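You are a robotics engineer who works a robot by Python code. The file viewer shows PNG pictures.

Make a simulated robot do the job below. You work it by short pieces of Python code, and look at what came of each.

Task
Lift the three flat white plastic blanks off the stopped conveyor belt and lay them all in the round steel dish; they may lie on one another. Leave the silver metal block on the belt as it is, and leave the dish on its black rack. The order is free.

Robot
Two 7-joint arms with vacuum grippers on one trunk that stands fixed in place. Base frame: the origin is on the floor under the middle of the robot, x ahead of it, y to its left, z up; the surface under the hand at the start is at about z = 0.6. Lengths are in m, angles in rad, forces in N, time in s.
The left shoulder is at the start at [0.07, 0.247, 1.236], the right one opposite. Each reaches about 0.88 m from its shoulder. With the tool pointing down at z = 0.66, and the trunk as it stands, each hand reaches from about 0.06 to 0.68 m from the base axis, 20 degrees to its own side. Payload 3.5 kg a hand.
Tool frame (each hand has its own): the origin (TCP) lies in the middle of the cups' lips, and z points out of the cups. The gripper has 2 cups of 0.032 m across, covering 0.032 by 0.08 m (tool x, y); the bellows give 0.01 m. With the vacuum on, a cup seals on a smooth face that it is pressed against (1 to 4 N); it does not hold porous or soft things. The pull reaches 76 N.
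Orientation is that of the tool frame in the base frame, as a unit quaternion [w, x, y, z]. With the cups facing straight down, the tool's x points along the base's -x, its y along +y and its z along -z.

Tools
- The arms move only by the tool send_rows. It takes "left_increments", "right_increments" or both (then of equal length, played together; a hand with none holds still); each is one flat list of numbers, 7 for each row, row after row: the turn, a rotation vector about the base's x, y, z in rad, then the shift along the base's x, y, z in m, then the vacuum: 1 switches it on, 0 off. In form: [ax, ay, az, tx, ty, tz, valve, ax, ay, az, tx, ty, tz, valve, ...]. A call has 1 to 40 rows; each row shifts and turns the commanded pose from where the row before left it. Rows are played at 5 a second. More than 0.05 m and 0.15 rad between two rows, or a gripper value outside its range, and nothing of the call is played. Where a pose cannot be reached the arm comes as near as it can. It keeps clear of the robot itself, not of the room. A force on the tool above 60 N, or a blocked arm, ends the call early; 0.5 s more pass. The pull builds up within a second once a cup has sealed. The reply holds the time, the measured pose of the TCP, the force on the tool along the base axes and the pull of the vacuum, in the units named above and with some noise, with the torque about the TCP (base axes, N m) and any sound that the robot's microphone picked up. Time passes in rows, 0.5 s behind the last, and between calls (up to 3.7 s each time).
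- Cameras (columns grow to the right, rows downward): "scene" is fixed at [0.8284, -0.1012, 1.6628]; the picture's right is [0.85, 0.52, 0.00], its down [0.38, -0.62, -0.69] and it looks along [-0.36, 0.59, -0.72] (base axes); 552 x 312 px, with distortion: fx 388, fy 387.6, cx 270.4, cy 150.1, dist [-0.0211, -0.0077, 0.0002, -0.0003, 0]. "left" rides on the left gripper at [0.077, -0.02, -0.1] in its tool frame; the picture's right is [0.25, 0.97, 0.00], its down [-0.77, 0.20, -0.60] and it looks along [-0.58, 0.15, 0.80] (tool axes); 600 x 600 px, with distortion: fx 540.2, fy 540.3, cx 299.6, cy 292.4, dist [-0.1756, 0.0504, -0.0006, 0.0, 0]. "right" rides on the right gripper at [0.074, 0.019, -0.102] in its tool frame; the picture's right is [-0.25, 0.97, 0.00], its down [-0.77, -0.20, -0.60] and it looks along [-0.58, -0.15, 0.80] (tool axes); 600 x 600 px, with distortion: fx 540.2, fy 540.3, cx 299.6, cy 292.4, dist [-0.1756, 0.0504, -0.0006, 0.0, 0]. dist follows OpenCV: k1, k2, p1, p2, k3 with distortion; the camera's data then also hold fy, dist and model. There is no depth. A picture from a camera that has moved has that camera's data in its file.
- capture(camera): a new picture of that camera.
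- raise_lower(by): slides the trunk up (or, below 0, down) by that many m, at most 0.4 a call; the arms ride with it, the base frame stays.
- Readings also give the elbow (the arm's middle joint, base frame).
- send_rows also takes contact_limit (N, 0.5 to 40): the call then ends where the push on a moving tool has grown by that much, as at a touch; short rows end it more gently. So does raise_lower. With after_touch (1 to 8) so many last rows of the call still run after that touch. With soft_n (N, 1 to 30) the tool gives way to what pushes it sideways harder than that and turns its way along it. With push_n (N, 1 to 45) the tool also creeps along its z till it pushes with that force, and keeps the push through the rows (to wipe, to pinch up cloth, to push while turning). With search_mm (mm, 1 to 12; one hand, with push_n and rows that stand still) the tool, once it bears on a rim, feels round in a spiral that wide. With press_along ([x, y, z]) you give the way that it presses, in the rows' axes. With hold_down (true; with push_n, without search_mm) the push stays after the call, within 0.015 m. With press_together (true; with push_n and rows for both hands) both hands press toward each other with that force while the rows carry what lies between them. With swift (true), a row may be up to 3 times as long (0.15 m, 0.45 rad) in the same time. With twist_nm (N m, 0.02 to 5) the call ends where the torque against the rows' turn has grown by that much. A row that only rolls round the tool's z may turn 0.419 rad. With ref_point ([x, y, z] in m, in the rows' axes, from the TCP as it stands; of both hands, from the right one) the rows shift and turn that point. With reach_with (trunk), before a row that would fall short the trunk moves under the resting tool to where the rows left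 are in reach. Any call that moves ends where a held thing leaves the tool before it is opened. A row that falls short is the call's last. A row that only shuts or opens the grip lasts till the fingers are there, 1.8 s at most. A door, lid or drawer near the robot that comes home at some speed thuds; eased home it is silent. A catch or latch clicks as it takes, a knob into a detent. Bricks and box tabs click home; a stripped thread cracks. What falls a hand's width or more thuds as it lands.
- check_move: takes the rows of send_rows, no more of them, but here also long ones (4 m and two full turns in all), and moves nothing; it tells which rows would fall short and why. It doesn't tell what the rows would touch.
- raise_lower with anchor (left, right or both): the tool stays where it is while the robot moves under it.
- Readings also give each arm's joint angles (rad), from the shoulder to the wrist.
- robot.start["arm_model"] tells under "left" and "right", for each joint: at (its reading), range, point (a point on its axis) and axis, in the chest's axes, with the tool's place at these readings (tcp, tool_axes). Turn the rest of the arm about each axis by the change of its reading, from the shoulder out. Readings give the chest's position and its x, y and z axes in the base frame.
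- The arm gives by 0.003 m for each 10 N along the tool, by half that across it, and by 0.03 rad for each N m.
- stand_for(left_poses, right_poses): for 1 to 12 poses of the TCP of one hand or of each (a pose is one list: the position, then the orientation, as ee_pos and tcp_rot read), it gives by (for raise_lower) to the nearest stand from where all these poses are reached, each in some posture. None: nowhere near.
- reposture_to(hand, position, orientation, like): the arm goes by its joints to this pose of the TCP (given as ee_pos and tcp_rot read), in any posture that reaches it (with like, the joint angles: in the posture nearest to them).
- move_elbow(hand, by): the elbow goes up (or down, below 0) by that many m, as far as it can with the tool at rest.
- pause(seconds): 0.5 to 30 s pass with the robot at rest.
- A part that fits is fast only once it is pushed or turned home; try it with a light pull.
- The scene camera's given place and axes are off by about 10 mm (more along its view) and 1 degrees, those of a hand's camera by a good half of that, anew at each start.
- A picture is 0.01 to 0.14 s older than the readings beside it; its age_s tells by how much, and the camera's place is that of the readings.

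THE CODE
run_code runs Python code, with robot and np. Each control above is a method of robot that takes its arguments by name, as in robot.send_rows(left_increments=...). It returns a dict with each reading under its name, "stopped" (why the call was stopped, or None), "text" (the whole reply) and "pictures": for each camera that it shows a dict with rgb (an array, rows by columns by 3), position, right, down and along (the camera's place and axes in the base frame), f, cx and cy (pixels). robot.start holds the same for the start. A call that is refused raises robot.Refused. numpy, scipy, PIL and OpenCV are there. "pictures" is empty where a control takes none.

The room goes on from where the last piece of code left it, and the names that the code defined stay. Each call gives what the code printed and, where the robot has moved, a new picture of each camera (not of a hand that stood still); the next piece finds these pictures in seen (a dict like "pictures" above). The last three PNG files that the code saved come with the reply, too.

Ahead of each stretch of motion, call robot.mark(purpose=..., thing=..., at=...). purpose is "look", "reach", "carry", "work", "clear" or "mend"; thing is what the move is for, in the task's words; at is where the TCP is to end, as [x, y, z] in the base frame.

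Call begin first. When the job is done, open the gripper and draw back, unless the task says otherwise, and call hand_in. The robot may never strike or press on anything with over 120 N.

Request:
begin()

```text
The code runs in /workdir/runs/start0.
clock: 0.0
left_ee_pos: [0.4368, 0.4616, 1.1972]
left_tcp_rot: [-0.001, 0.0, 1.0, 0.0]
left_force: [0.0, 0.6, -0.8]
left_ft_torque: [0.01, -0.01, 0.04]
left_pull: 0.0
left_joint angles: [2.58, -0.115, -1.002, 1.868, -0.846, -0.84, -0.206]
left_elbow: [0.276, 0.2306, 1.53]
right_ee_pos: [0.5114, 0.052, 1.1982]
right_tcp_rot: [0.0, 0.0, 1.0, 0.0]
right_force: [0.3, 0.2, -0.3]
right_ft_torque: [0.0, 0.01, 0.01]
right_pull: 0.0
right_joint angles: [2.423, -0.169, 0.976, 1.363, 0.99, -0.967, -0.005]
right_elbow: [0.3116, -0.1612, 1.4854]
trunk travel left (down, up): [-0.732, 0.108]
chest position: [-0.0001, 0.001, 1.2361]
chest axes: [[1.0, -0.0002, -0.0002], [0.0002, 1.0, -0.0001], [0.0002, 0.0001, 1.0]]
at 0 s; pictures: scene, right, left
```

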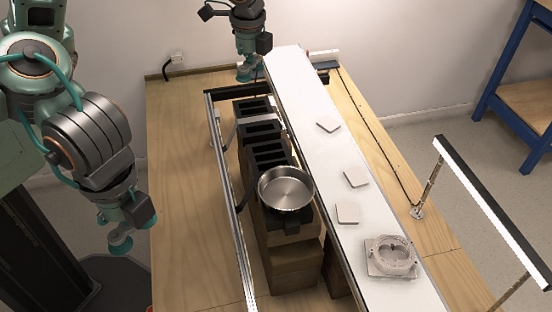

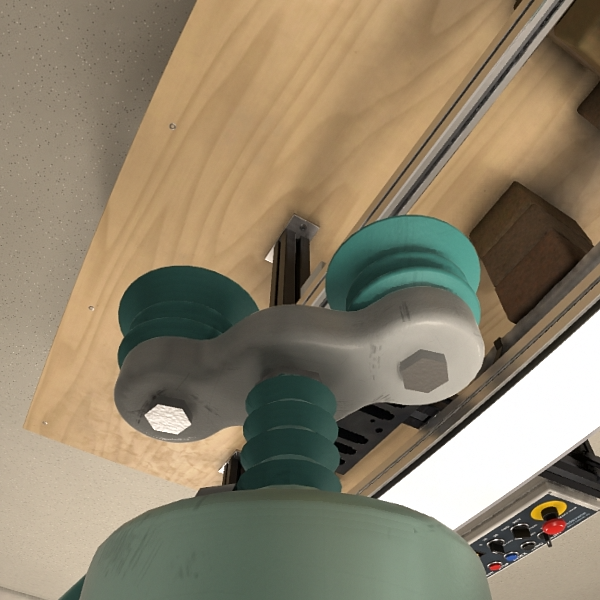

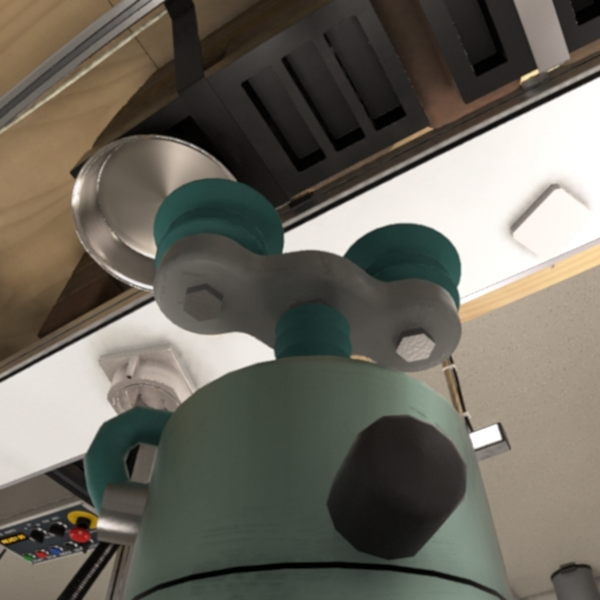

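```python
import cv2
from PIL import Image
S=robot.start
print(S.keys())
for k,p in S['pictures'].items():
    print(k,{a:(b if a!='rgb' else b.shape) for a,b in p.items()})
print(S['arm_model'])
P=S['pictures']
im=Image.fromarray(P['scene']['rgb'])
im.resize((552*3,312*3),Image.LANCZOS).save('s.png')
im.crop((230,95,450,312)).resize((220*5,217*5),Image.LANCZOS).save('s2.png')
Image.fromarray(P['left']['rgb']).resize((1200,1200),Image.LANCZOS).save('l.png')
```

```text
dict_keys(['stopped', 'text', 'clock', 'left_ee_pos', 'left_tcp_rot', 'left_force', 'left_ft_torque', 'left_pull', 'left_joint angles', 'left_elbow', 'right_ee_pos', 'right_tcp_rot', 'right_force', 'right_ft_torque', 'right_pull', 'right_joint angles', 'right_elbow', 'trunk travel left (down, up)', 'chest position', 'chest axes', 'pictures', 'arm_model'])
scene {'position': array([ 0.8284, -0.1012,  1.6628]), 'right': array([0.8547, 0.5191, 0.    ]), 'down': array([ 0.376 , -0.6191, -0.6894]), 'along': array([-0.3579,  0.5892, -0.7244]), 'f': 388.0, 'cx': 270.4, 'cy': 150.1, 'fy': 387.6, 'dist': array([-0.0211, -0.0077,  0.0002, -0.0003,  0.    ]), 'model': 'radial', 'age_s': 0.025, 'rgb': (312, 552, 3)}
right {'position': array([0.4384, 0.0711, 1.2996]), 'right': array([0.2528, 0.9675, 0.0011]), 'down': array([ 0.7698, -0.2019,  0.6056]), 'along': array([ 0.5861, -0.1522, -0.7958]), 'f': 540.2, 'cx': 299.6, 'cy': 292.4, 'fy': 540.3, 'dist': array([-0.1756,  0.0504, -0.0006,  0.    ,  0.    ]), 'model': 'radial', 'age_s': 0.035, 'rgb': (600, 600, 3)}
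left {'position': array([0.3589, 0.4412, 1.2976]), 'right': array([-2.532e-01,  9.674e-01, -4.000e-04]), 'down': array([0.7706, 0.2019, 0.6045]), 'along': array([ 0.5849,  0.1528, -0.7966]), 'f': 540.2, 'cx': 299.6, 'cy': 292.4, 'fy': 540.3, 'dist': array([-0.1756,  0.0504, -0.0006,  0.    ,  0.    ]), 'model': 'radial', 'age_s': 0.03, 'rgb': (600, 600, 3)}
{'left': {'at': [2.57995, -0.11432, -1.00147, 1.86785, -0.84596, -0.83898, -0.20543], 'range': [[-1.15192, 2.96706], [-0.40143, 2.56563], [-2.56563, 2.56563], [0.03491, 2.51327], [-1.46608, 1.46608], [-2.00713, 2.00713], [-3.00197, 3.00197]], 'point': [[0.0698, 0.174, 0.0001], [0.0698, 0.2465, 0.0001], [0.1265, 0.2343, 0.0902], [0.2745, 0.2317, 0.2941], [0.3795, 0.4494, 0.2039], [0.4361, 0.4612, 0.152], [0.4361, 0.4612, 0.097]], 'axis': [[0.0, -1.0, -0.0001], [-0.8465, -0.0001, 0.5324], [-0.5289, 0.1143, -0.8409], [-0.6802, 0.5355, 0.5006], [0.6543, 0.1357, 0.744], [0.2036, -0.9791, -0.0005], [0.0001, -0.0005, 1.0]], 'slides': [False, False, False, False, False, False, False], 'tcp': [0.4361, 0.4613, -0.038], 'tool_axes': [[-1.0, 0.0004, 0.0001], [0.0004, 1.0, 0.0005], [-0.0001, 0.0005, -1.0]]}, 'right': {'at': [2.42199, -0.16895, 0.97564, 1.36345, 0.98978, -0.96674, -0.00559], 'range': [[-1.15192, 2.96706], [-0.40143, 2.56563], [-2.56563, 2.56563], [0.03491, 2.51327], [-1.46608, 1.46608], [-2.00713, 2.00713], [-3.00197, 3.00197]], 'point': [[0.0698, -0.1744, 0.0001], [0.0698, -0.2469, 0.0001], [0.1394, -0.2289, 0.0795], [0.3121, -0.1615, 0.2502], [0.4467, 0.0519, 0.1961], [0.5106, 0.0515, 0.152], [0.5106, 0.0515, 0.097]], 'axis': [[0.0, -1.0, -0.0001], [0.7522, 0.0001, -0.6589], [0.6495, 0.1681, 0.7415], [-0.685, 0.5526, 0.4748], [-0.5677, 0.0036, -0.8232], [-0.0057, -1.0, -0.0004], [0.0003, 0.0004, -1.0]], 'slides':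 [False, False, False, False, False, False, False], 'tcp': [0.5107, 0.0516, -0.038], 'tool_axes': [[-1.0, 0.0001, -0.0003], [0.0001, 1.0, 0.0004], [0.0003, 0.0004, -1.0]]}}
at 0 s; pictures: s.png, s2.png, l.png
```

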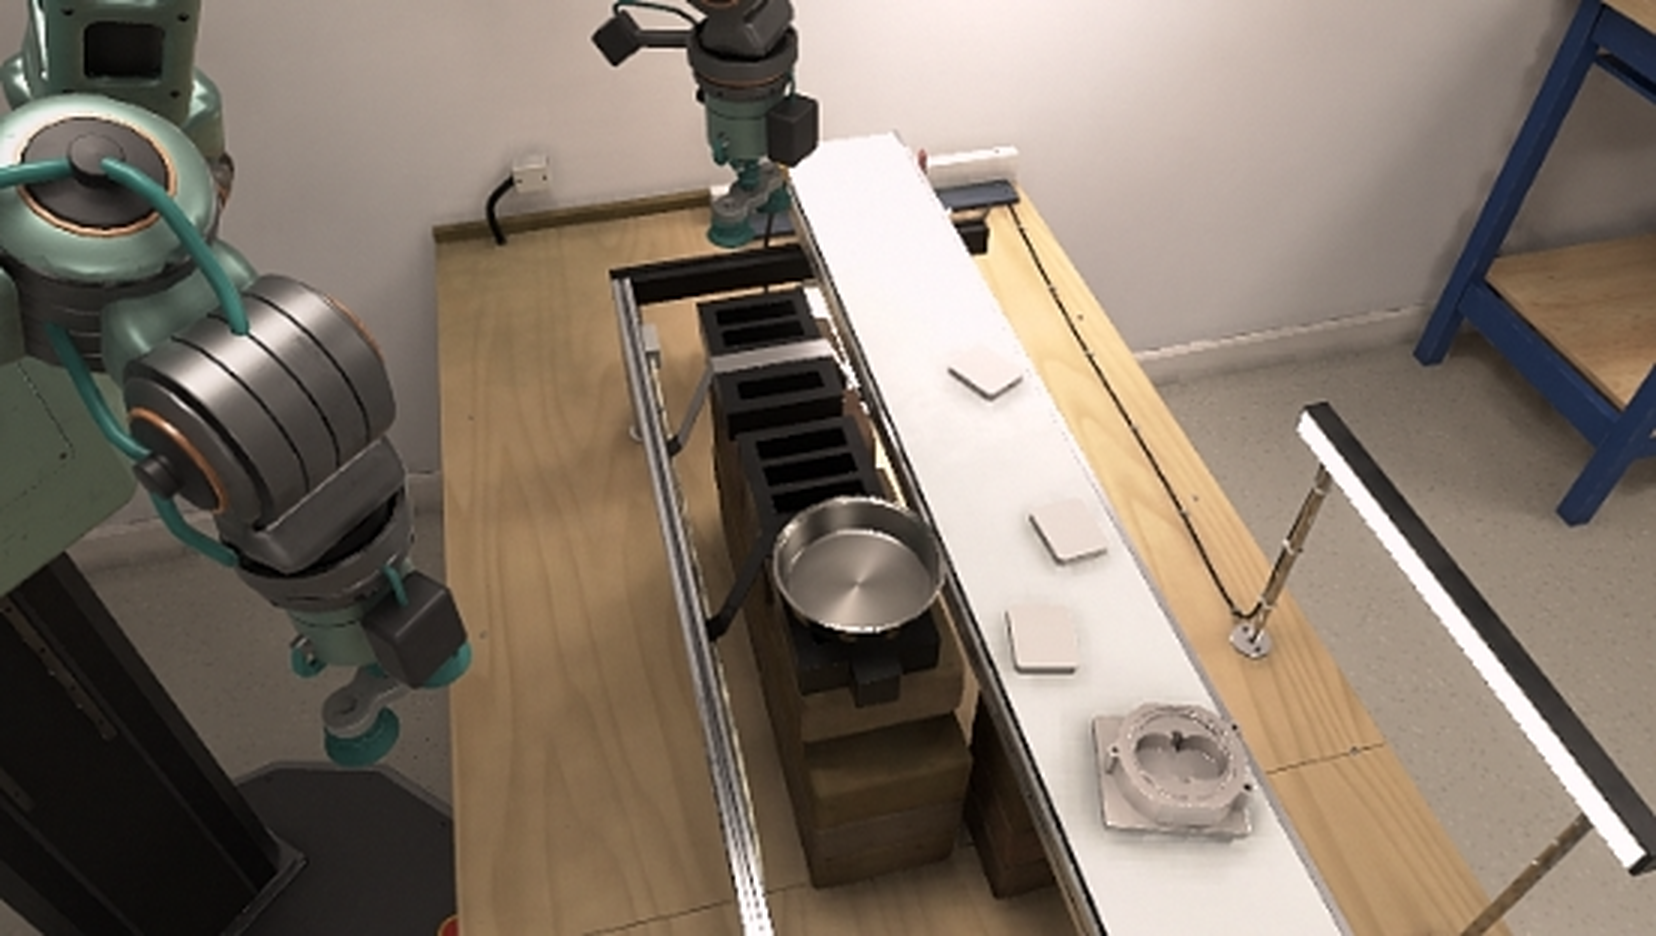

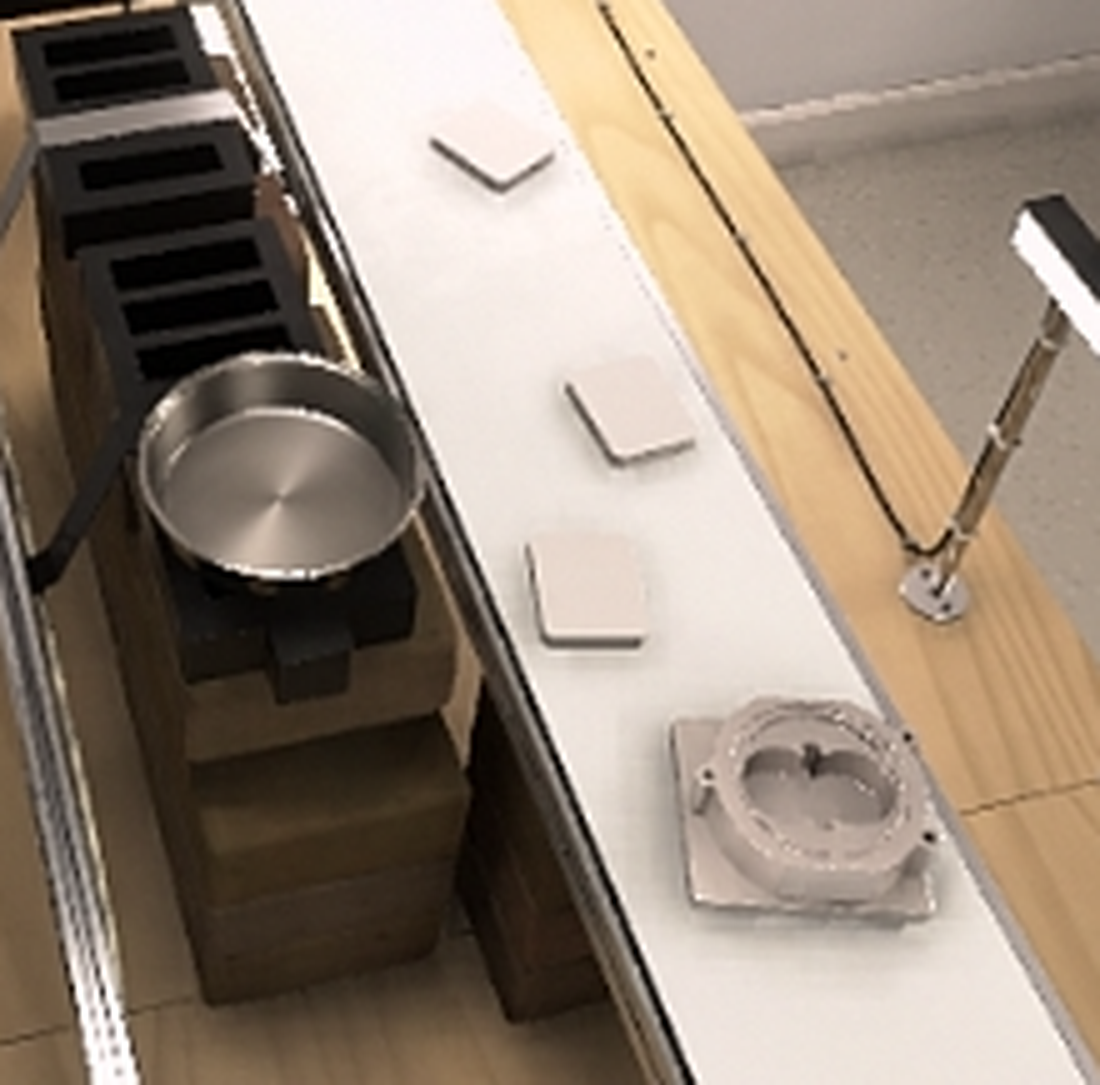

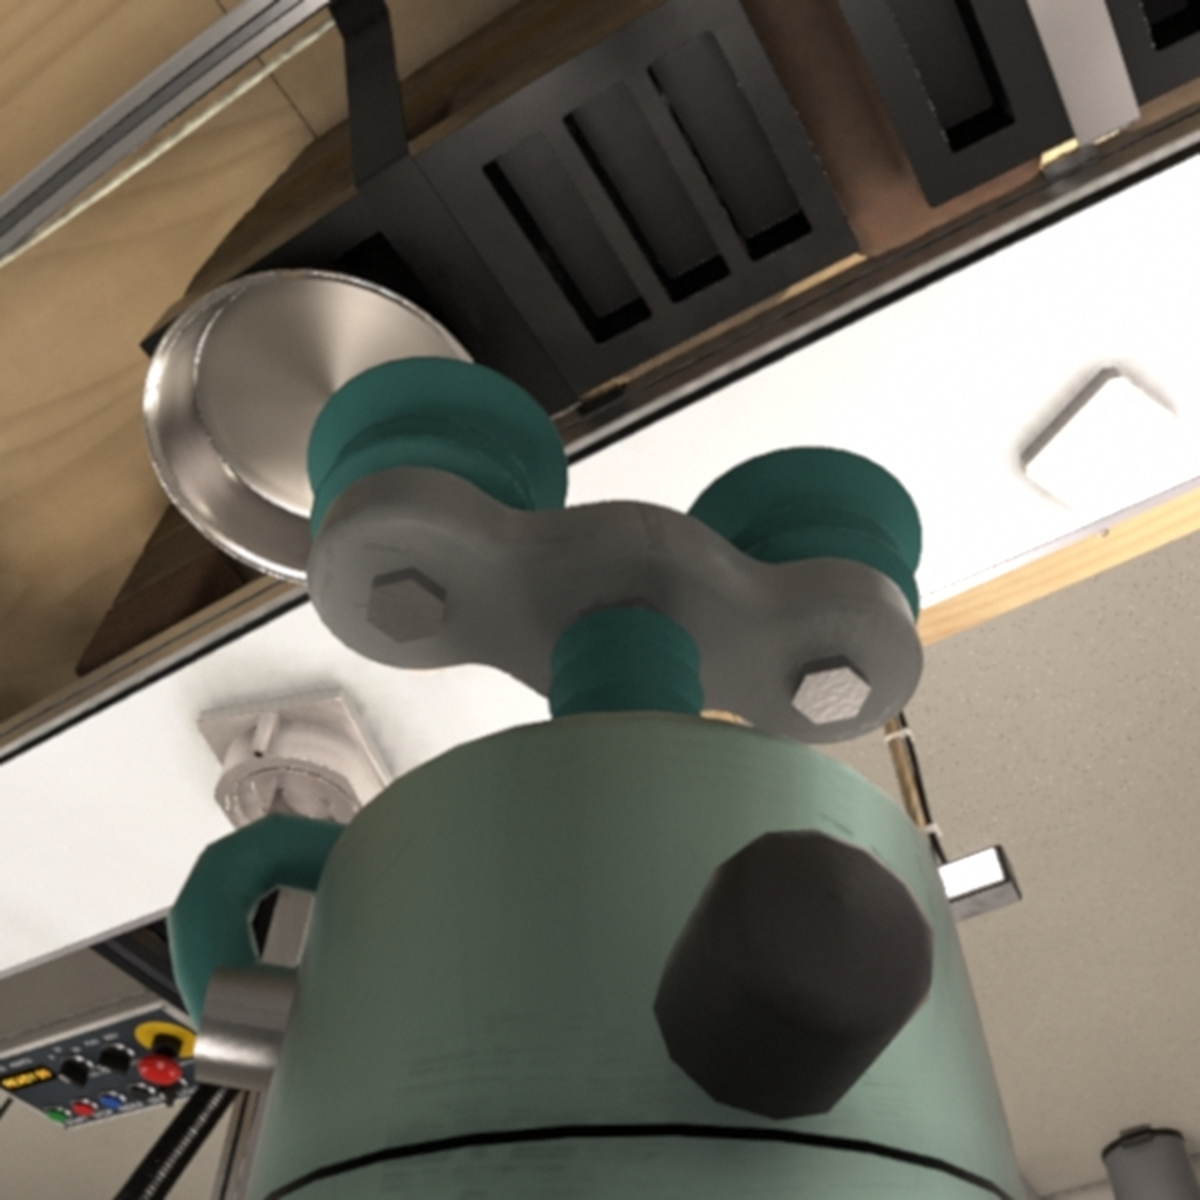

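```python
def K(p): return np.array([[p['f'],0,p['cx']],[0,p['fy'],p['cy']],[0,0,1.]])
def Rm(p): return np.array([p['right'],p['down'],p['along']]).T
def ray(p,uv):
    n=cv2.undistortPointsIter(np.array([[uv]],float),K(p),np.array(p['dist'],float),None,None,(cv2.TERM_CRITERIA_COUNT|cv2.TERM_CRITERIA_EPS,100,1e-9))[0,0]
    d=Rm(p)@np.array([n[0],n[1],1]); return np.array(p['position']),d/np.linalg.norm(d)
def onz(p,uv,z):
    o,d=ray(p,uv); return o+d*(z-o[2])/d[2]
def proj(p,X):
    X=np.atleast_2d(np.array(X,float)); c=(X-p['position'])@Rm(p)
    return cv2.projectPoints(c,np.zeros(3),np.zeros(3),K(p),np.array(p['dist'],float))[0][:,0]
def tri(obs):
    A=np.zeros((3,3));b=np.zeros(3);rs=[ray(p,uv) for p,uv in obs]
    for o,d in rs:
        M=np.eye(3)-np.outer(d,d);A+=M;b+=M@o
    X=np.linalg.solve(A,b)
    return X,[float(np.linalg.norm(np.cross(X-o,d))) for o,d in rs]
def crop(p,box,s,name,gamma=1):
    a=p['rgb']
    if gamma!=1: a=(255*(a/255.)**gamma).astype(np.uint8)
    Image.fromarray(a).crop(box).resize(((box[2]-box[0])*s,(box[3]-box[1])*s),Image.BICUBIC).save(name)
np.set_printoptions(precision=4,suppress=True)
sc,L,R=P['scene'],P['left'],P['right']
s2=lambda u,v:(230+u/5-.5,95+v/5-.5)
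l2=lambda u,v:(u/2-.5,v/2-.5)
for a,b in [((432,138),(1115,374)),((502,183),(1027,470)),((555,149),(1090,515)),((485,105),(1180,420)),((280,497),(333,385)),((672,722),(340,692)),((692,905),(198,718)),((708,775),(260,752)),((110,262),(710,30)),((255,236),(812,230)),((1025,203),(1003,846))]:
    print(a,b,tri([(sc,s2(*a)),(L,l2(*b))]))
crop(sc,(305,105,385,235),9,'a.png',2.5)
crop(L,(490,160,600,280),8,'b.png',4)
```

```text
(432, 138) (1115, 374) (array([0.4958, 0.7127, 0.8746]), [0.0015392764779350815, 0.0015392764779348122])
(502, 183) (1027, 470) (array([0.5504, 0.6939, 0.8792]), [0.0012699123681074215, 0.0012699123681072489])
(555, 149) (1090, 515) (array([0.5647, 0.7369, 0.8791]), [0.001062607643696329, 0.0010626076436962317])
(485, 105) (1180, 420) (array([0.5089, 0.7587, 0.8719]), [0.0008349559693687003, 0.000834955969368685])
(280, 497) (333, 385) (array([0.5672, 0.3911, 0.9257]), [0.003636989264921193, 0.003636989264921246])
(672, 722) (340, 692) (array([0.7703, 0.406 , 0.8795]), [0.0007577249517355256, 0.0007577249517357523])
(692, 905) (198, 718) (array([0.812, 0.329, 0.878]), [0.0005617343784270616, 0.0005617343784274148])
(708, 775) (260, 752) (array([0.7959, 0.3711, 0.9087]), [0.00031545348988627444, 0.0003154534898863246])
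(110, 262) (710, 30) (array([0.4079, 0.492 , 0.9128]), [0.0006287610952386303, 0.000628761095238713])
(255, 236) (812, 230) (array([0.4647, 0.5492, 0.9129]), [0.0008268618656049044, 0.0008268618656047925])
(1025, 203) (1003, 846) (array([0.8163, 0.8336, 0.8703]), [0.008123606871187903, 0.008123606871187818])
at 0 s; pictures: a.png, b.png
```

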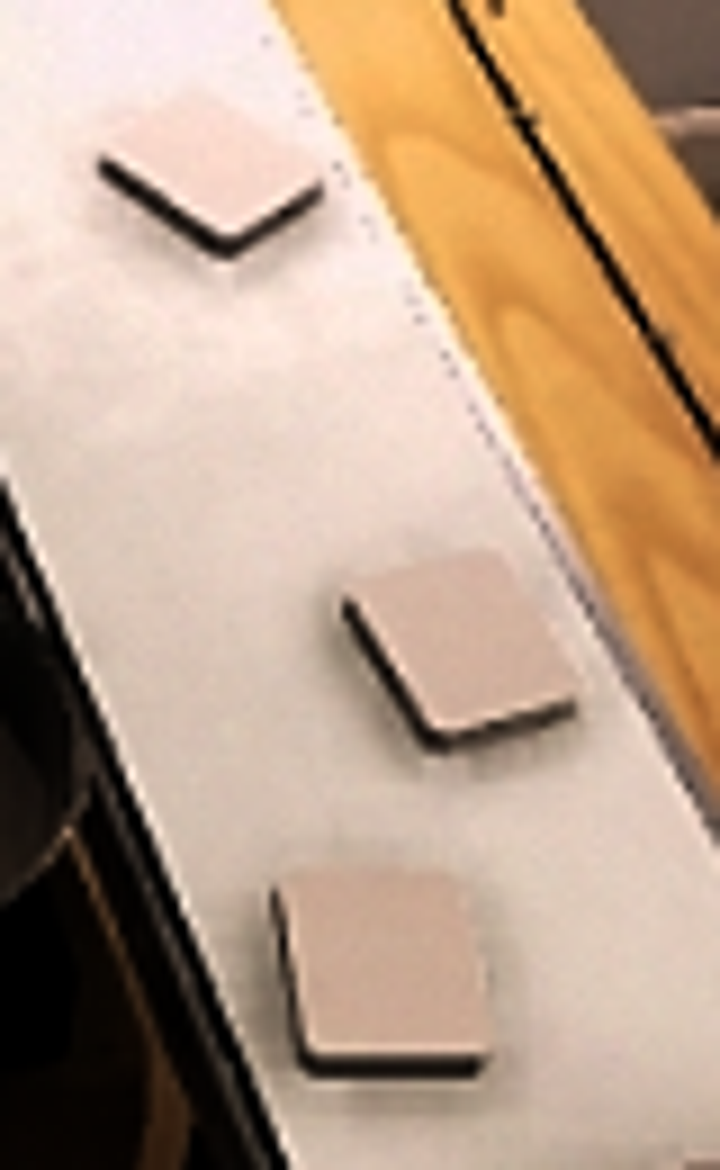

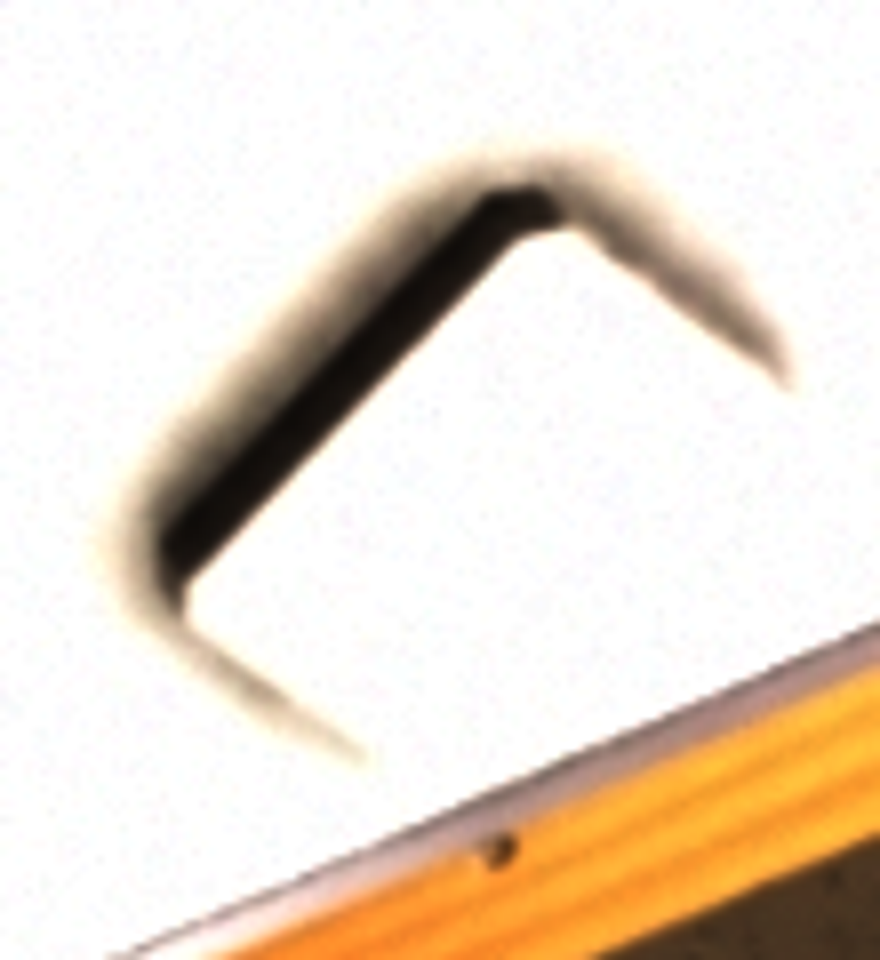

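```python
ac=lambda u,v:(305+u/9-.5,105+v/9-.5)
B={'A':[(95,150),(228,238),(328,174),(197,86)],'B':[(340,587),(433,733),(582,697),(495,545)],'C':[(275,870),(305,1053),(492,1053),(465,868)]}
for k,c in B.items():
    X=np.array([onz(sc,ac(*q),0.879) for q in c]);print(k,X.mean(0));
    for i in range(4):
        d=X[(i+1)%4]-X[i];print('  ',X[i],np.linalg.norm(d).round(4),np.degrees(np.arctan2(d[1],d[0])).round(1))
crop(sc,(245,150,330,240),12,'a.png')
crop(L,(55,115,265,310),5,'b.png')
```

```text
A [0.5291 0.7238 0.879 ]
   [0.4935 0.7086 0.879 ] 0.0584 -15.6
   [0.5497 0.6929 0.879 ] 0.0477 71.5
   [0.5648 0.7382 0.879 ] 0.059 162.7
   [0.5085 0.7557 0.879 ] 0.0494 -107.7
B [0.681  0.5741 0.879 ]
   [0.6422 0.574  0.879 ] 0.0583 -39.1
   [0.6874 0.5372 0.879 ] 0.0468 47.6
   [0.719  0.5717 0.879 ] 0.0605 136.5
   [0.6752 0.6133 0.879 ] 0.0513 -129.9
C [0.7067 0.4583 0.879 ]
   [0.6691 0.47   0.879 ] 0.0594 -57.6
   [0.7009 0.4199 0.879 ] 0.0495 31.2
   [0.7432 0.4454 0.879 ] 0.0601 119.4
   [0.7137 0.4978 0.879 ] 0.0526 -148.1
at 0 s; pictures: a.png, b.png
```

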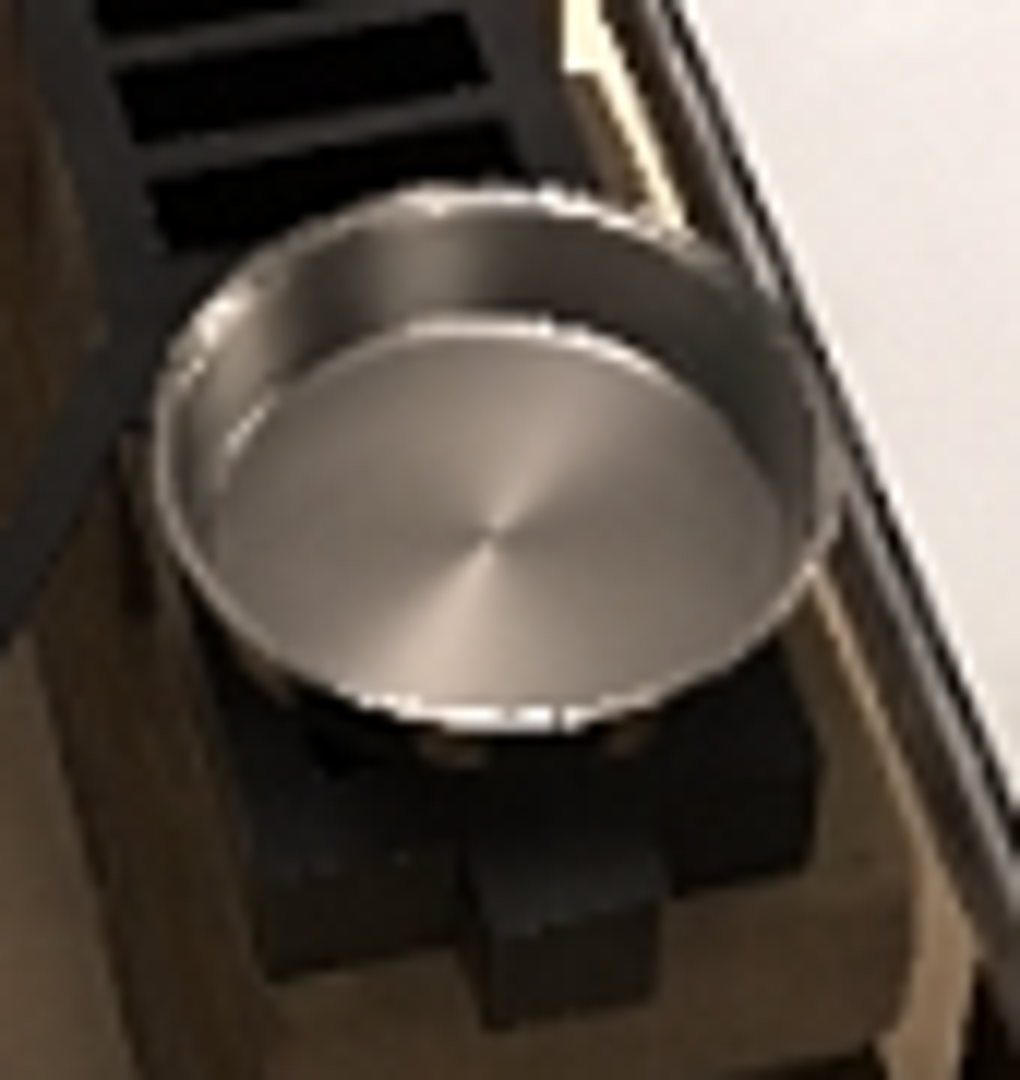

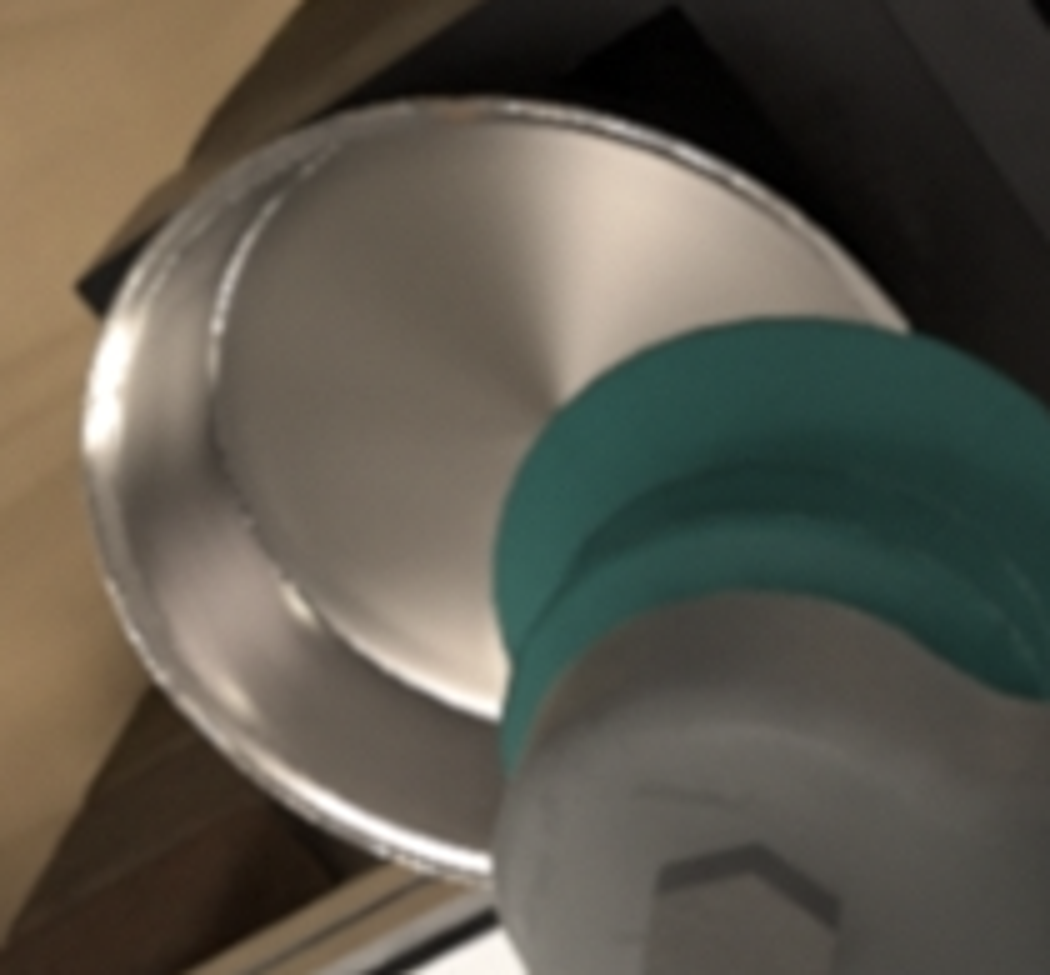

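```python
from scipy.optimize import least_squares
from scipy.spatial.transform import Rotation as Rot
da=lambda u,v:(245+u/12-.5,150+v/12-.5)
db=lambda u,v:(55+u/5-.5,115+v/5-.5)
def fitc(obs,x0):
    f=lambda x:[np.linalg.norm(onz(p,uv,x[2])[:2]-x[:2])-x[3] for p,uv in obs]
    r=least_squares(f,x0);return r.x,np.abs(r.fun).max()
rim=[(sc,da(*q)) for q in [(152,450),(200,315),(310,228),(470,185),(600,200),(720,255),(810,360),(843,470),(815,565),(720,670),(620,718),(510,733),(380,712),(260,655),(180,560)]]+[(L,db(*q)) for q in [(82,440),(110,320),(190,200),(300,128),(460,95),(620,115),(760,185),(905,322),(105,580),(160,685),(260,785),(380,855),(480,885)]]
flo=[(sc,da(*q)) for q in [(222,480),(260,408),(380,338),(480,322),(580,335),(670,375),(750,450),(785,520)]]+[(L,db(*q)) for q in [(280,195),(230,275),(212,360),(225,465),(290,595),(380,668),(490,718)]]
print(fitc(rim,[.56,.39,.95,.06]));print(fitc(flo,[.56,.39,.92,.05]))
print(tri([(sc,da(492,537)),(L,db(560,412))]))
def quat(yaw):
    q=(Rot.from_euler('z',yaw)*Rot.from_quat([0,1,0,0])).as_quat();return [q[3],q[0],q[1],q[2]]
for nm,p in dict(A=[.529,.724,.879],B=[.681,.574,.879],C=[.707,.458,.879],D=[.567,.391,.93]).items():
    for yaw in (-50,-15,0,30,50):
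        r=robot.stand_for(left_poses=[p+quat(np.radians(yaw))]);print(nm,yaw,r['text'][:200])
```

```text
(array([0.5709, 0.3912, 0.9582, 0.0662]), np.float64(0.0010378171831954969))
(array([0.5717, 0.3916, 0.927 , 0.0567]), np.float64(0.0010967736099909697))
(array([0.5692, 0.391 , 0.927 ]), [0.0018321351148880487, 0.0018321351148879892])
A -50 by: None
A -15 by: None
A 0 by: None
A 30 by: None
A 50 by: None
B -50 by: None
B -15 by: None
B 0 by: None
B 30 by: None
B 50 by: None
C -50 by: None
C -15 by: None
C 0 by: None
C 30 by: None
C 50 by: None
D -50 by: 0.0
D -15 by: 0.0
D 0 by: 0.0
D 30 by: 0.0
D 50 by: 0.0
at 0 s; pictures: scene
```

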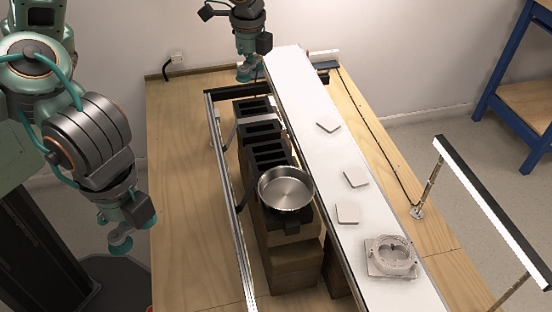

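```python
sh=np.array([.07,.2475])
Bc=dict(A=np.array([.529,.724,.879]),B=np.array([.681,.574,.879]),C=np.array([.707,.458,.879]))
for nm,p in Bc.items():
    d=p[:2]-sh;r0=np.linalg.norm(d);u=d/r0;az=np.arctan2(u[1],u[0])
    print(nm,r0,np.degrees(az))
    for sg in (-1,1):
        out=[]
        for off in (0.01,0.02,.024,.03,.035,.04,.05,.06):
            q=list(p[:2]-u*off)+[p[2]]
            r=robot.stand_for(left_poses=[[float(v) for v in q+quat(az+sg*np.pi/2)]]);out.append((off,r['by']))
        print('  ',sg,out)
AM=S['arm_model']['left']
def fk(q,chest=np.array([0,0.001,1.2361]),am=AM):
    Rt=np.eye(3);t=np.zeros(3);pts=[]
    for i in range(7):
        p=np.array(am['point'][i]);a=np.array(am['axis'][i]);a=a/np.linalg.norm(a)
        pts.append(Rt@p+t+chest)
        Ri=Rot.from_rotvec(a*(q[i]-am['at'][i])).as_matrix()
        t=Rt@(p-Ri@p)+t;Rt=Rt@Ri
    return Rt@np.array(am['tcp'])+t+chest,Rt@np.array(am['tool_axes']).T,np.array(pts)
for e in (0.035,.1,.2,.3,.4,.5,.6,.8):
    q=list(AM['at']);q[3]=e;_,_,pts=fk(q);print(e,np.linalg.norm(pts[5]-pts[1]))
```

```text
A 0.661614124698075 46.07168274566128
   -1 [(0.01, -0.1), (0.02, -0.1), (0.024, -0.1), (0.03, -0.1), (0.035, -0.1), (0.04, -0.1), (0.05, -0.1), (0.06, -0.1)]
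   1 [(0.01, -0.1), (0.02, -0.1), (0.024, -0.1), (0.03, -0.1), (0.035, -0.1), (0.04, -0.1), (0.05, -0.1), (0.06, -0.1)]
B 0.6927649312717842 28.118704969929066
   -1 [(0.01, None), (0.02, None), (0.024, None), (0.03, None), (0.035, -0.2), (0.04, -0.1), (0.05, -0.1), (0.06, -0.1)]
   1 [(0.01, None), (0.02, None), (0.024, None), (0.03, None), (0.035, -0.2), (0.04, -0.1), (0.05, -0.1), (0.06, -0.1)]
C 0.6708794601118744 18.28640954348437
   -1 [(0.01, None), (0.02, -0.1), (0.024, -0.1), (0.03, -0.1), (0.035, -0.1), (0.04, -0.1), (0.05, -0.1), (0.06, -0.1)]
   1 [(0.01, None), (0.02, -0.1), (0.024, -0.1), (0.03, -0.1), (0.035, -0.1), (0.04, -0.1), (0.05, -0.1), (0.06, -0.1)]
0.035 0.6683311849046076
0.1 0.669623024285755
0.2 0.6702471897896797
0.3 0.6692177950809292
0.4 0.6665375136065822
0.5 0.6622133092694371
0.6 0.6562564263108357
0.8 0.6395109029740917
at 0 s; pictures: scene
```

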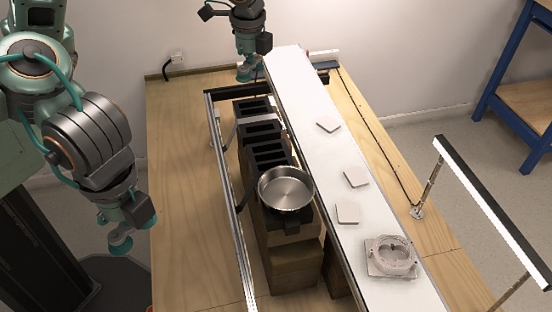

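```python
def Rq(q): return Rot.from_quat([q[1],q[2],q[3],q[0]])
def circ(c,r,n=72): 
    a=np.linspace(0,2*np.pi,n);return np.array(c)+np.c_[r*np.cos(a),r*np.sin(a),0*a]
def overlay(p,polys,name,s=2,gamma=1,box=None):
    a=(255*(p['rgb']/255.)**gamma).astype(np.uint8)
    im=cv2.resize(a,None,fx=s,fy=s,interpolation=cv2.INTER_CUBIC)
    for X in polys:
        uv=(proj(p,X)+.5)*s-.5
        cv2.polylines(im,[np.round(uv*16).astype(np.int32)],True,(255,0,0),1,cv2.LINE_AA,4)
    I=Image.fromarray(im)
    if box: I=I.crop([b*s for b in box])
    I.save(name)
T0=np.array(S['left_ee_pos']);R0=Rq(S['left_tcp_rot'])
print(R0.inv().apply(L['position']-T0),R0.inv().as_matrix()@Rm(L))
overlay(L,[T0+R0.apply(circ([0,y,0],.016)) for y in(-.024,.024)],'a.png')
T1=np.array(S['right_ee_pos']);R1=Rq(S['right_tcp_rot'])
overlay(sc,[T0+R0.apply(circ([0,y,0],.016)) for y in(-.024,.024)]+[T1+R1.apply(circ([0,y,0],.016)) for y in(-.024,.024)]+[circ(L['position'],.005)],'b.png',3)
print('rail',tri([(sc,(715/3,632/3)),(L,l2(345,5))]))
print('table edge',onz(sc,(145,80),.6),onz(sc,(152,310),.6))
print('lamp',[onz(sc,(437,138),z) for z in (.9,1,1.1)],onz(sc,(416,213),.6))
```

```text
[ 0.0781 -0.0204 -0.1002] [[ 0.2532 -0.7694 -0.5865]
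 [ 0.9674  0.2019  0.1528]
 [ 0.0009 -0.606   0.7954]]
rail (array([0.4491, 0.3557, 0.8136]), [0.00264010523420319, 0.0026401052342032785])
table edge [-0.4185  0.8445  0.6   ] [0.3402 0.0808 0.6   ]
lamp [array([0.8273, 0.8025, 0.9   ]), array([0.8274, 0.684 , 1.    ]), array([0.8276, 0.5656, 1.1   ])] [0.8607 0.7676 0.6   ]
at 0 s; pictures: a.png, b.png
```

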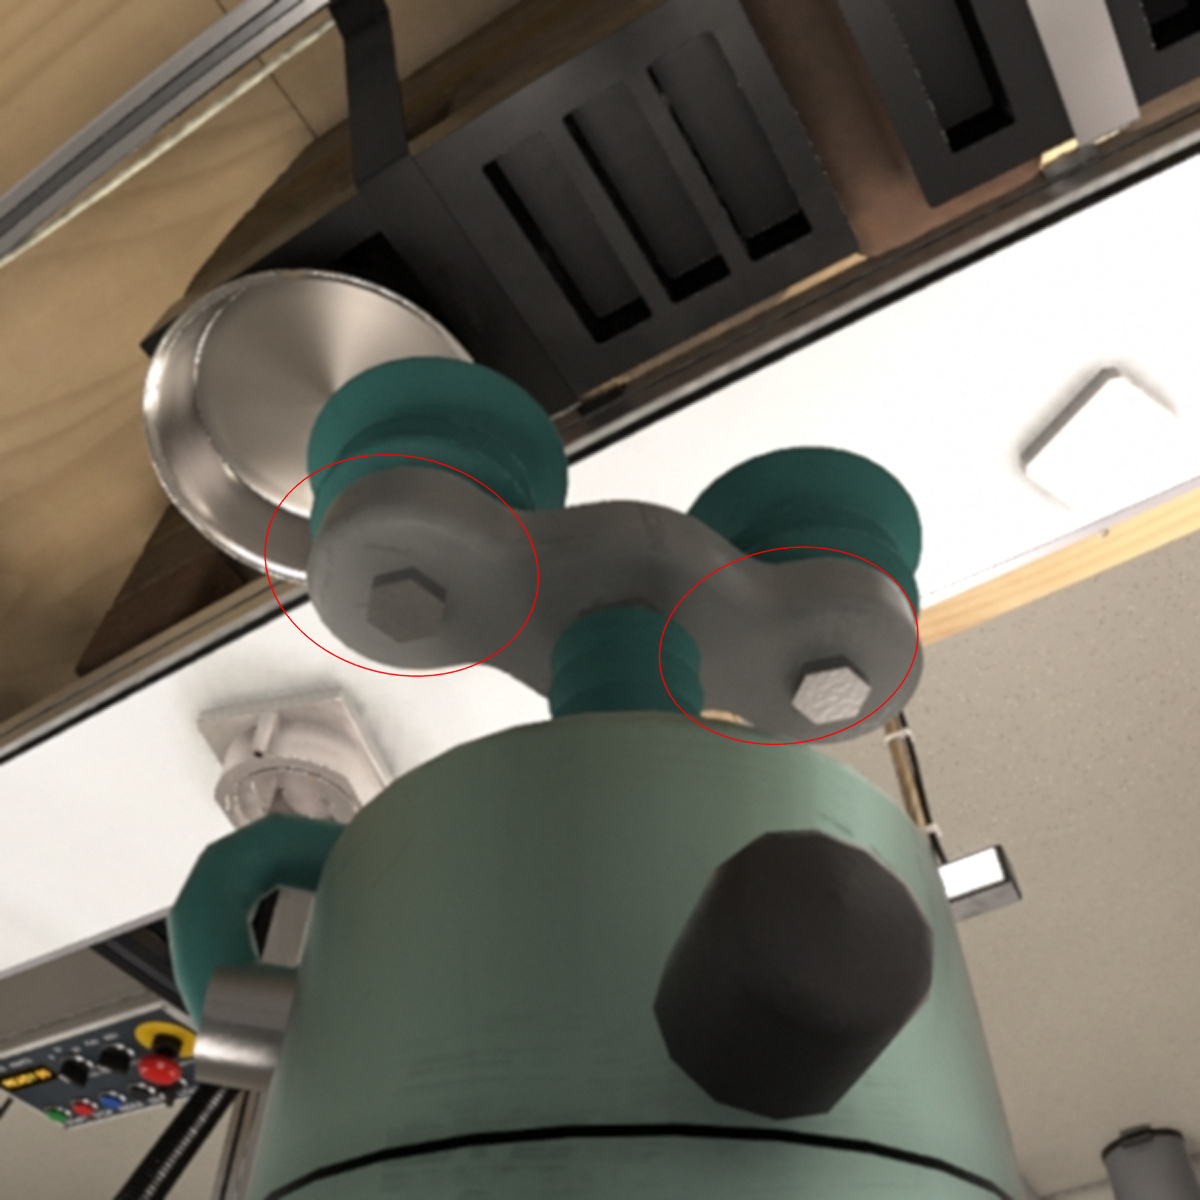

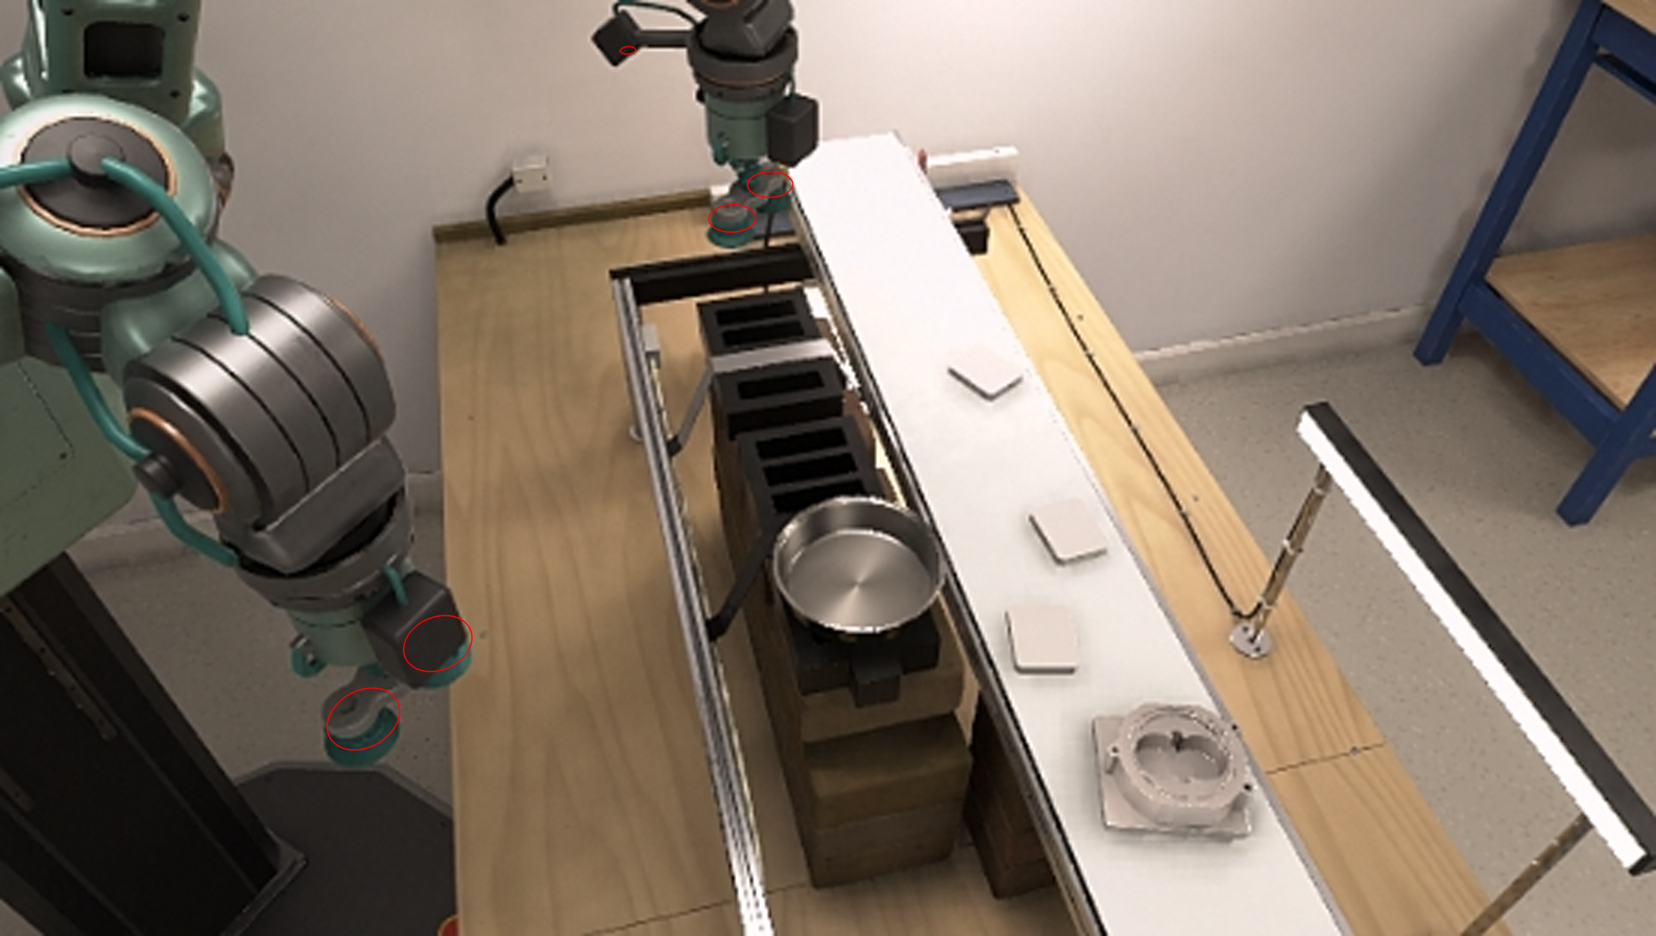

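```python
def teal(p):
    a=p['rgb'].astype(float);return ((a[...,1]-a[...,0])>0.25*a[...,1]+2)&(a[...,1]>18)
def edgepts(p,c,angs,rmax=95):
    from scipy.ndimage import map_coordinates as mc
    m=teal(p).astype(float);m=cv2.GaussianBlur(m,(0,0),1.0);out=[]
    for a in np.radians(angs):
        r=np.arange(25,rmax,.25);v=mc(m,[c[1]-r*np.sin(a),c[0]+r*np.cos(a)],order=1)
        i=np.where(v>.5)[0][-1];out.append((c[0]+r[i]*np.cos(a),c[1]-r[i]*np.sin(a)))
    return out
def toolcam(p,T,Rr):
    q=dict(p);M=Rr.inv().as_matrix()@Rm(p);q['position']=Rr.inv().apply(p['position']-T);q['right'],q['down'],q['along']=M.T;return q
Lt=toolcam(L,T0,R0);Rt_=toolcam(R,T1,R1)
eL=[edgepts(L,(219,232),np.arange(-5,180,10)),edgepts(L,(400,270),np.arange(0,160,10))]
eR=[edgepts(R,(188,315),np.arange(20,185,10)),edgepts(R,(404,275),np.arange(5,185,10))]
for nm,pt,e in(('L',Lt,eL),('R',Rt_,eR)):
    for ee in e:
        r=least_squares(lambda x:[np.linalg.norm(onz(pt,uv,x[2])[:2]-x[:2])-.016 for uv in ee],[0,0.024*(1 if ee is e[1] else -1),0]);print(nm,r.x,np.abs(r.fun).max())
    r=least_squares(lambda x:[np.linalg.norm(onz(pt,uv,x[2])[:2]-x[:2]-np.array([y*x[4],y]))-x[3] for y,ee in zip((-.024,.024),e) for uv in ee],[0,0,0,.016,0]);print(nm,'both',r.x,np.abs(r.fun).max())
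overlay(R,[T1+R1.apply(circ([0,y,0],.016)) for y in(-.024,.024)],'a.png')
```

```text
L [ 0.0049 -0.0223  0.0149] 0.0003757422632236912
L [0.0047 0.0258 0.015 ] 7.135339740232255e-05
L both [ 0.005   0.0017  0.0146  0.0159 -0.0032] 0.0003726930234396707
R [ 0.003  -0.0245 -0.0101] 7.687933627965535e-05
R [ 0.0041  0.0232 -0.012 ] 0.0001698028370181251
R both [ 0.0024 -0.0007 -0.0097  0.0163 -0.0005] 0.00021450070333731489
at 0 s; pictures: a.png
```

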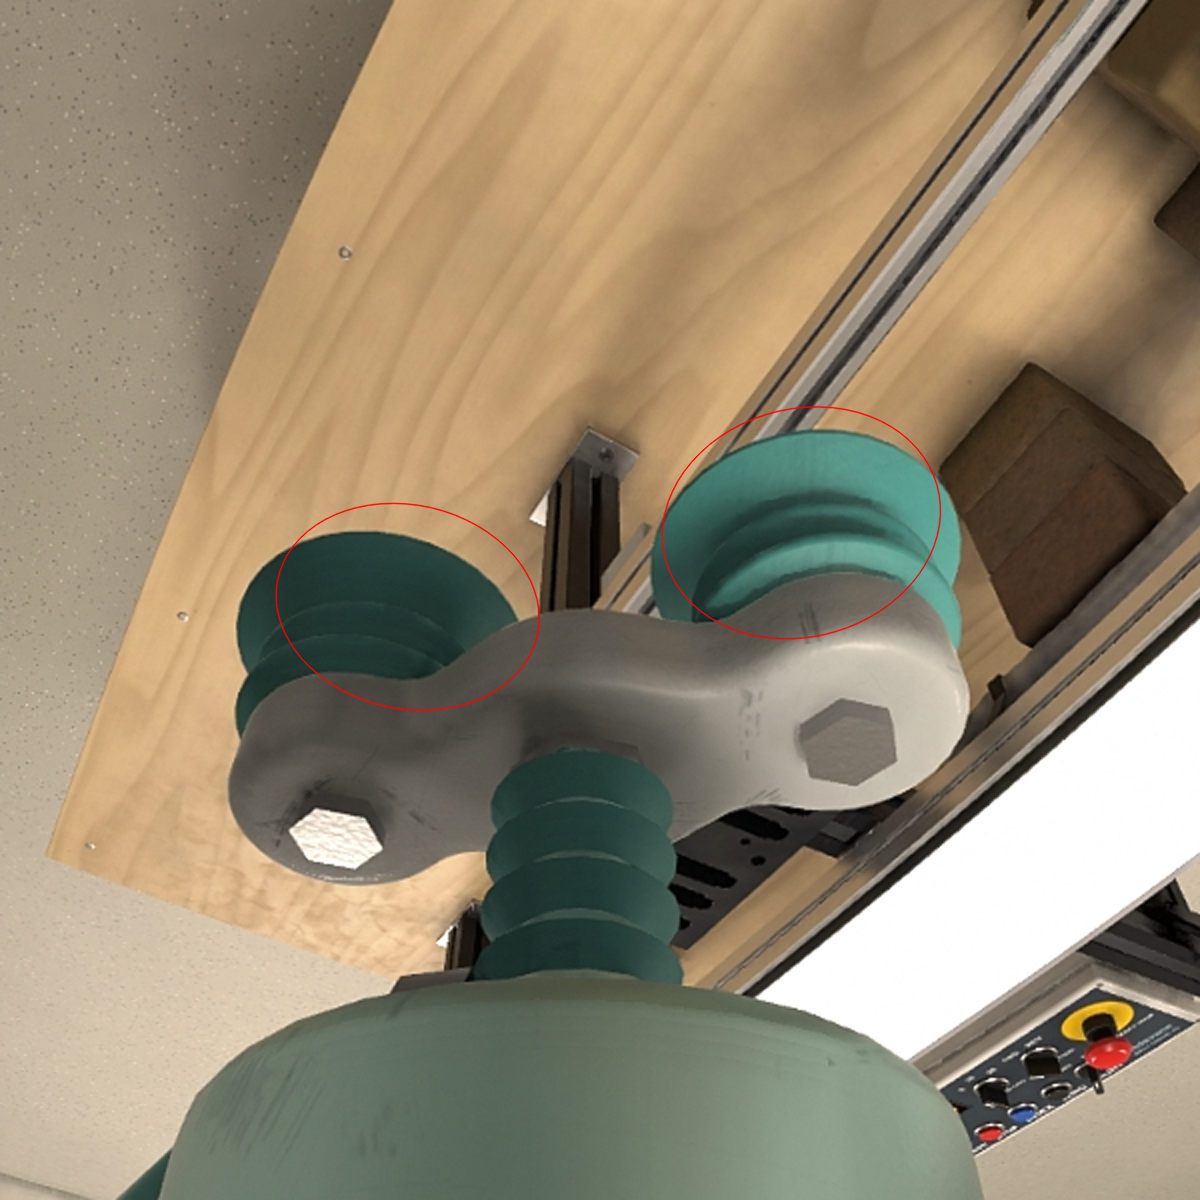

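```python
views=[dict(p=L,T=T0,R=R0,sc=sc)]
def snap():
    c=robot.capture(camera='left');s=robot.capture(camera='scene')
    v=dict(p=c['pictures']['left'],sc=s['pictures']['scene'],raw=c)
    if 'left_ee_pos' in c: v['T']=np.array(c['left_ee_pos']);v['R']=Rq(c['left_tcp_rot'])
    views.append(v);return v
robot.mark(purpose='reach',thing='first white plastic blank',at=[0.437,0.462,1.047])
r=robot.raise_lower(by=-0.15);print(r['text'])
v=snap();print(v['raw']['text'])
```

```text
clock: 2.4
left_ee_pos: [0.4363, 0.4613, 1.0488]
left_tcp_rot: [-0.001, 0.0, 1.0, 0.0]
left_force: [-0.3, 0.4, -0.7]
left_ft_torque: [-0.01, 0.0, 0.02]
left_pull: 0.0
left_joint angles: [2.581, -0.115, -1.005, 1.868, -0.85, -0.84, -0.204]
left_elbow: [0.2746, 0.2297, 1.3834]
right_ee_pos: [0.511, 0.0521, 1.0478]
right_tcp_rot: [0.0, 0.0, 1.0, 0.0]
right_force: [0.6, -0.1, 0.0]
right_ft_torque: [0.01, -0.03, 0.02]
right_pull: 0.1
right_joint angles: [2.423, -0.169, 0.977, 1.363, 0.993, -0.967, -0.007]
right_elbow: [0.31, -0.1624, 1.336]
trunk travel left (down, up): [-0.582, 0.258]
chest position: [-0.0002, -0.0015, 1.0861]
chest axes: [[1.0, 0.0, 0.0001], [0.0, 1.0, 0.0001], [-0.0001, -0.0001, 1.0]]
taken
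at 2 s; pictures: scene, right, left
```

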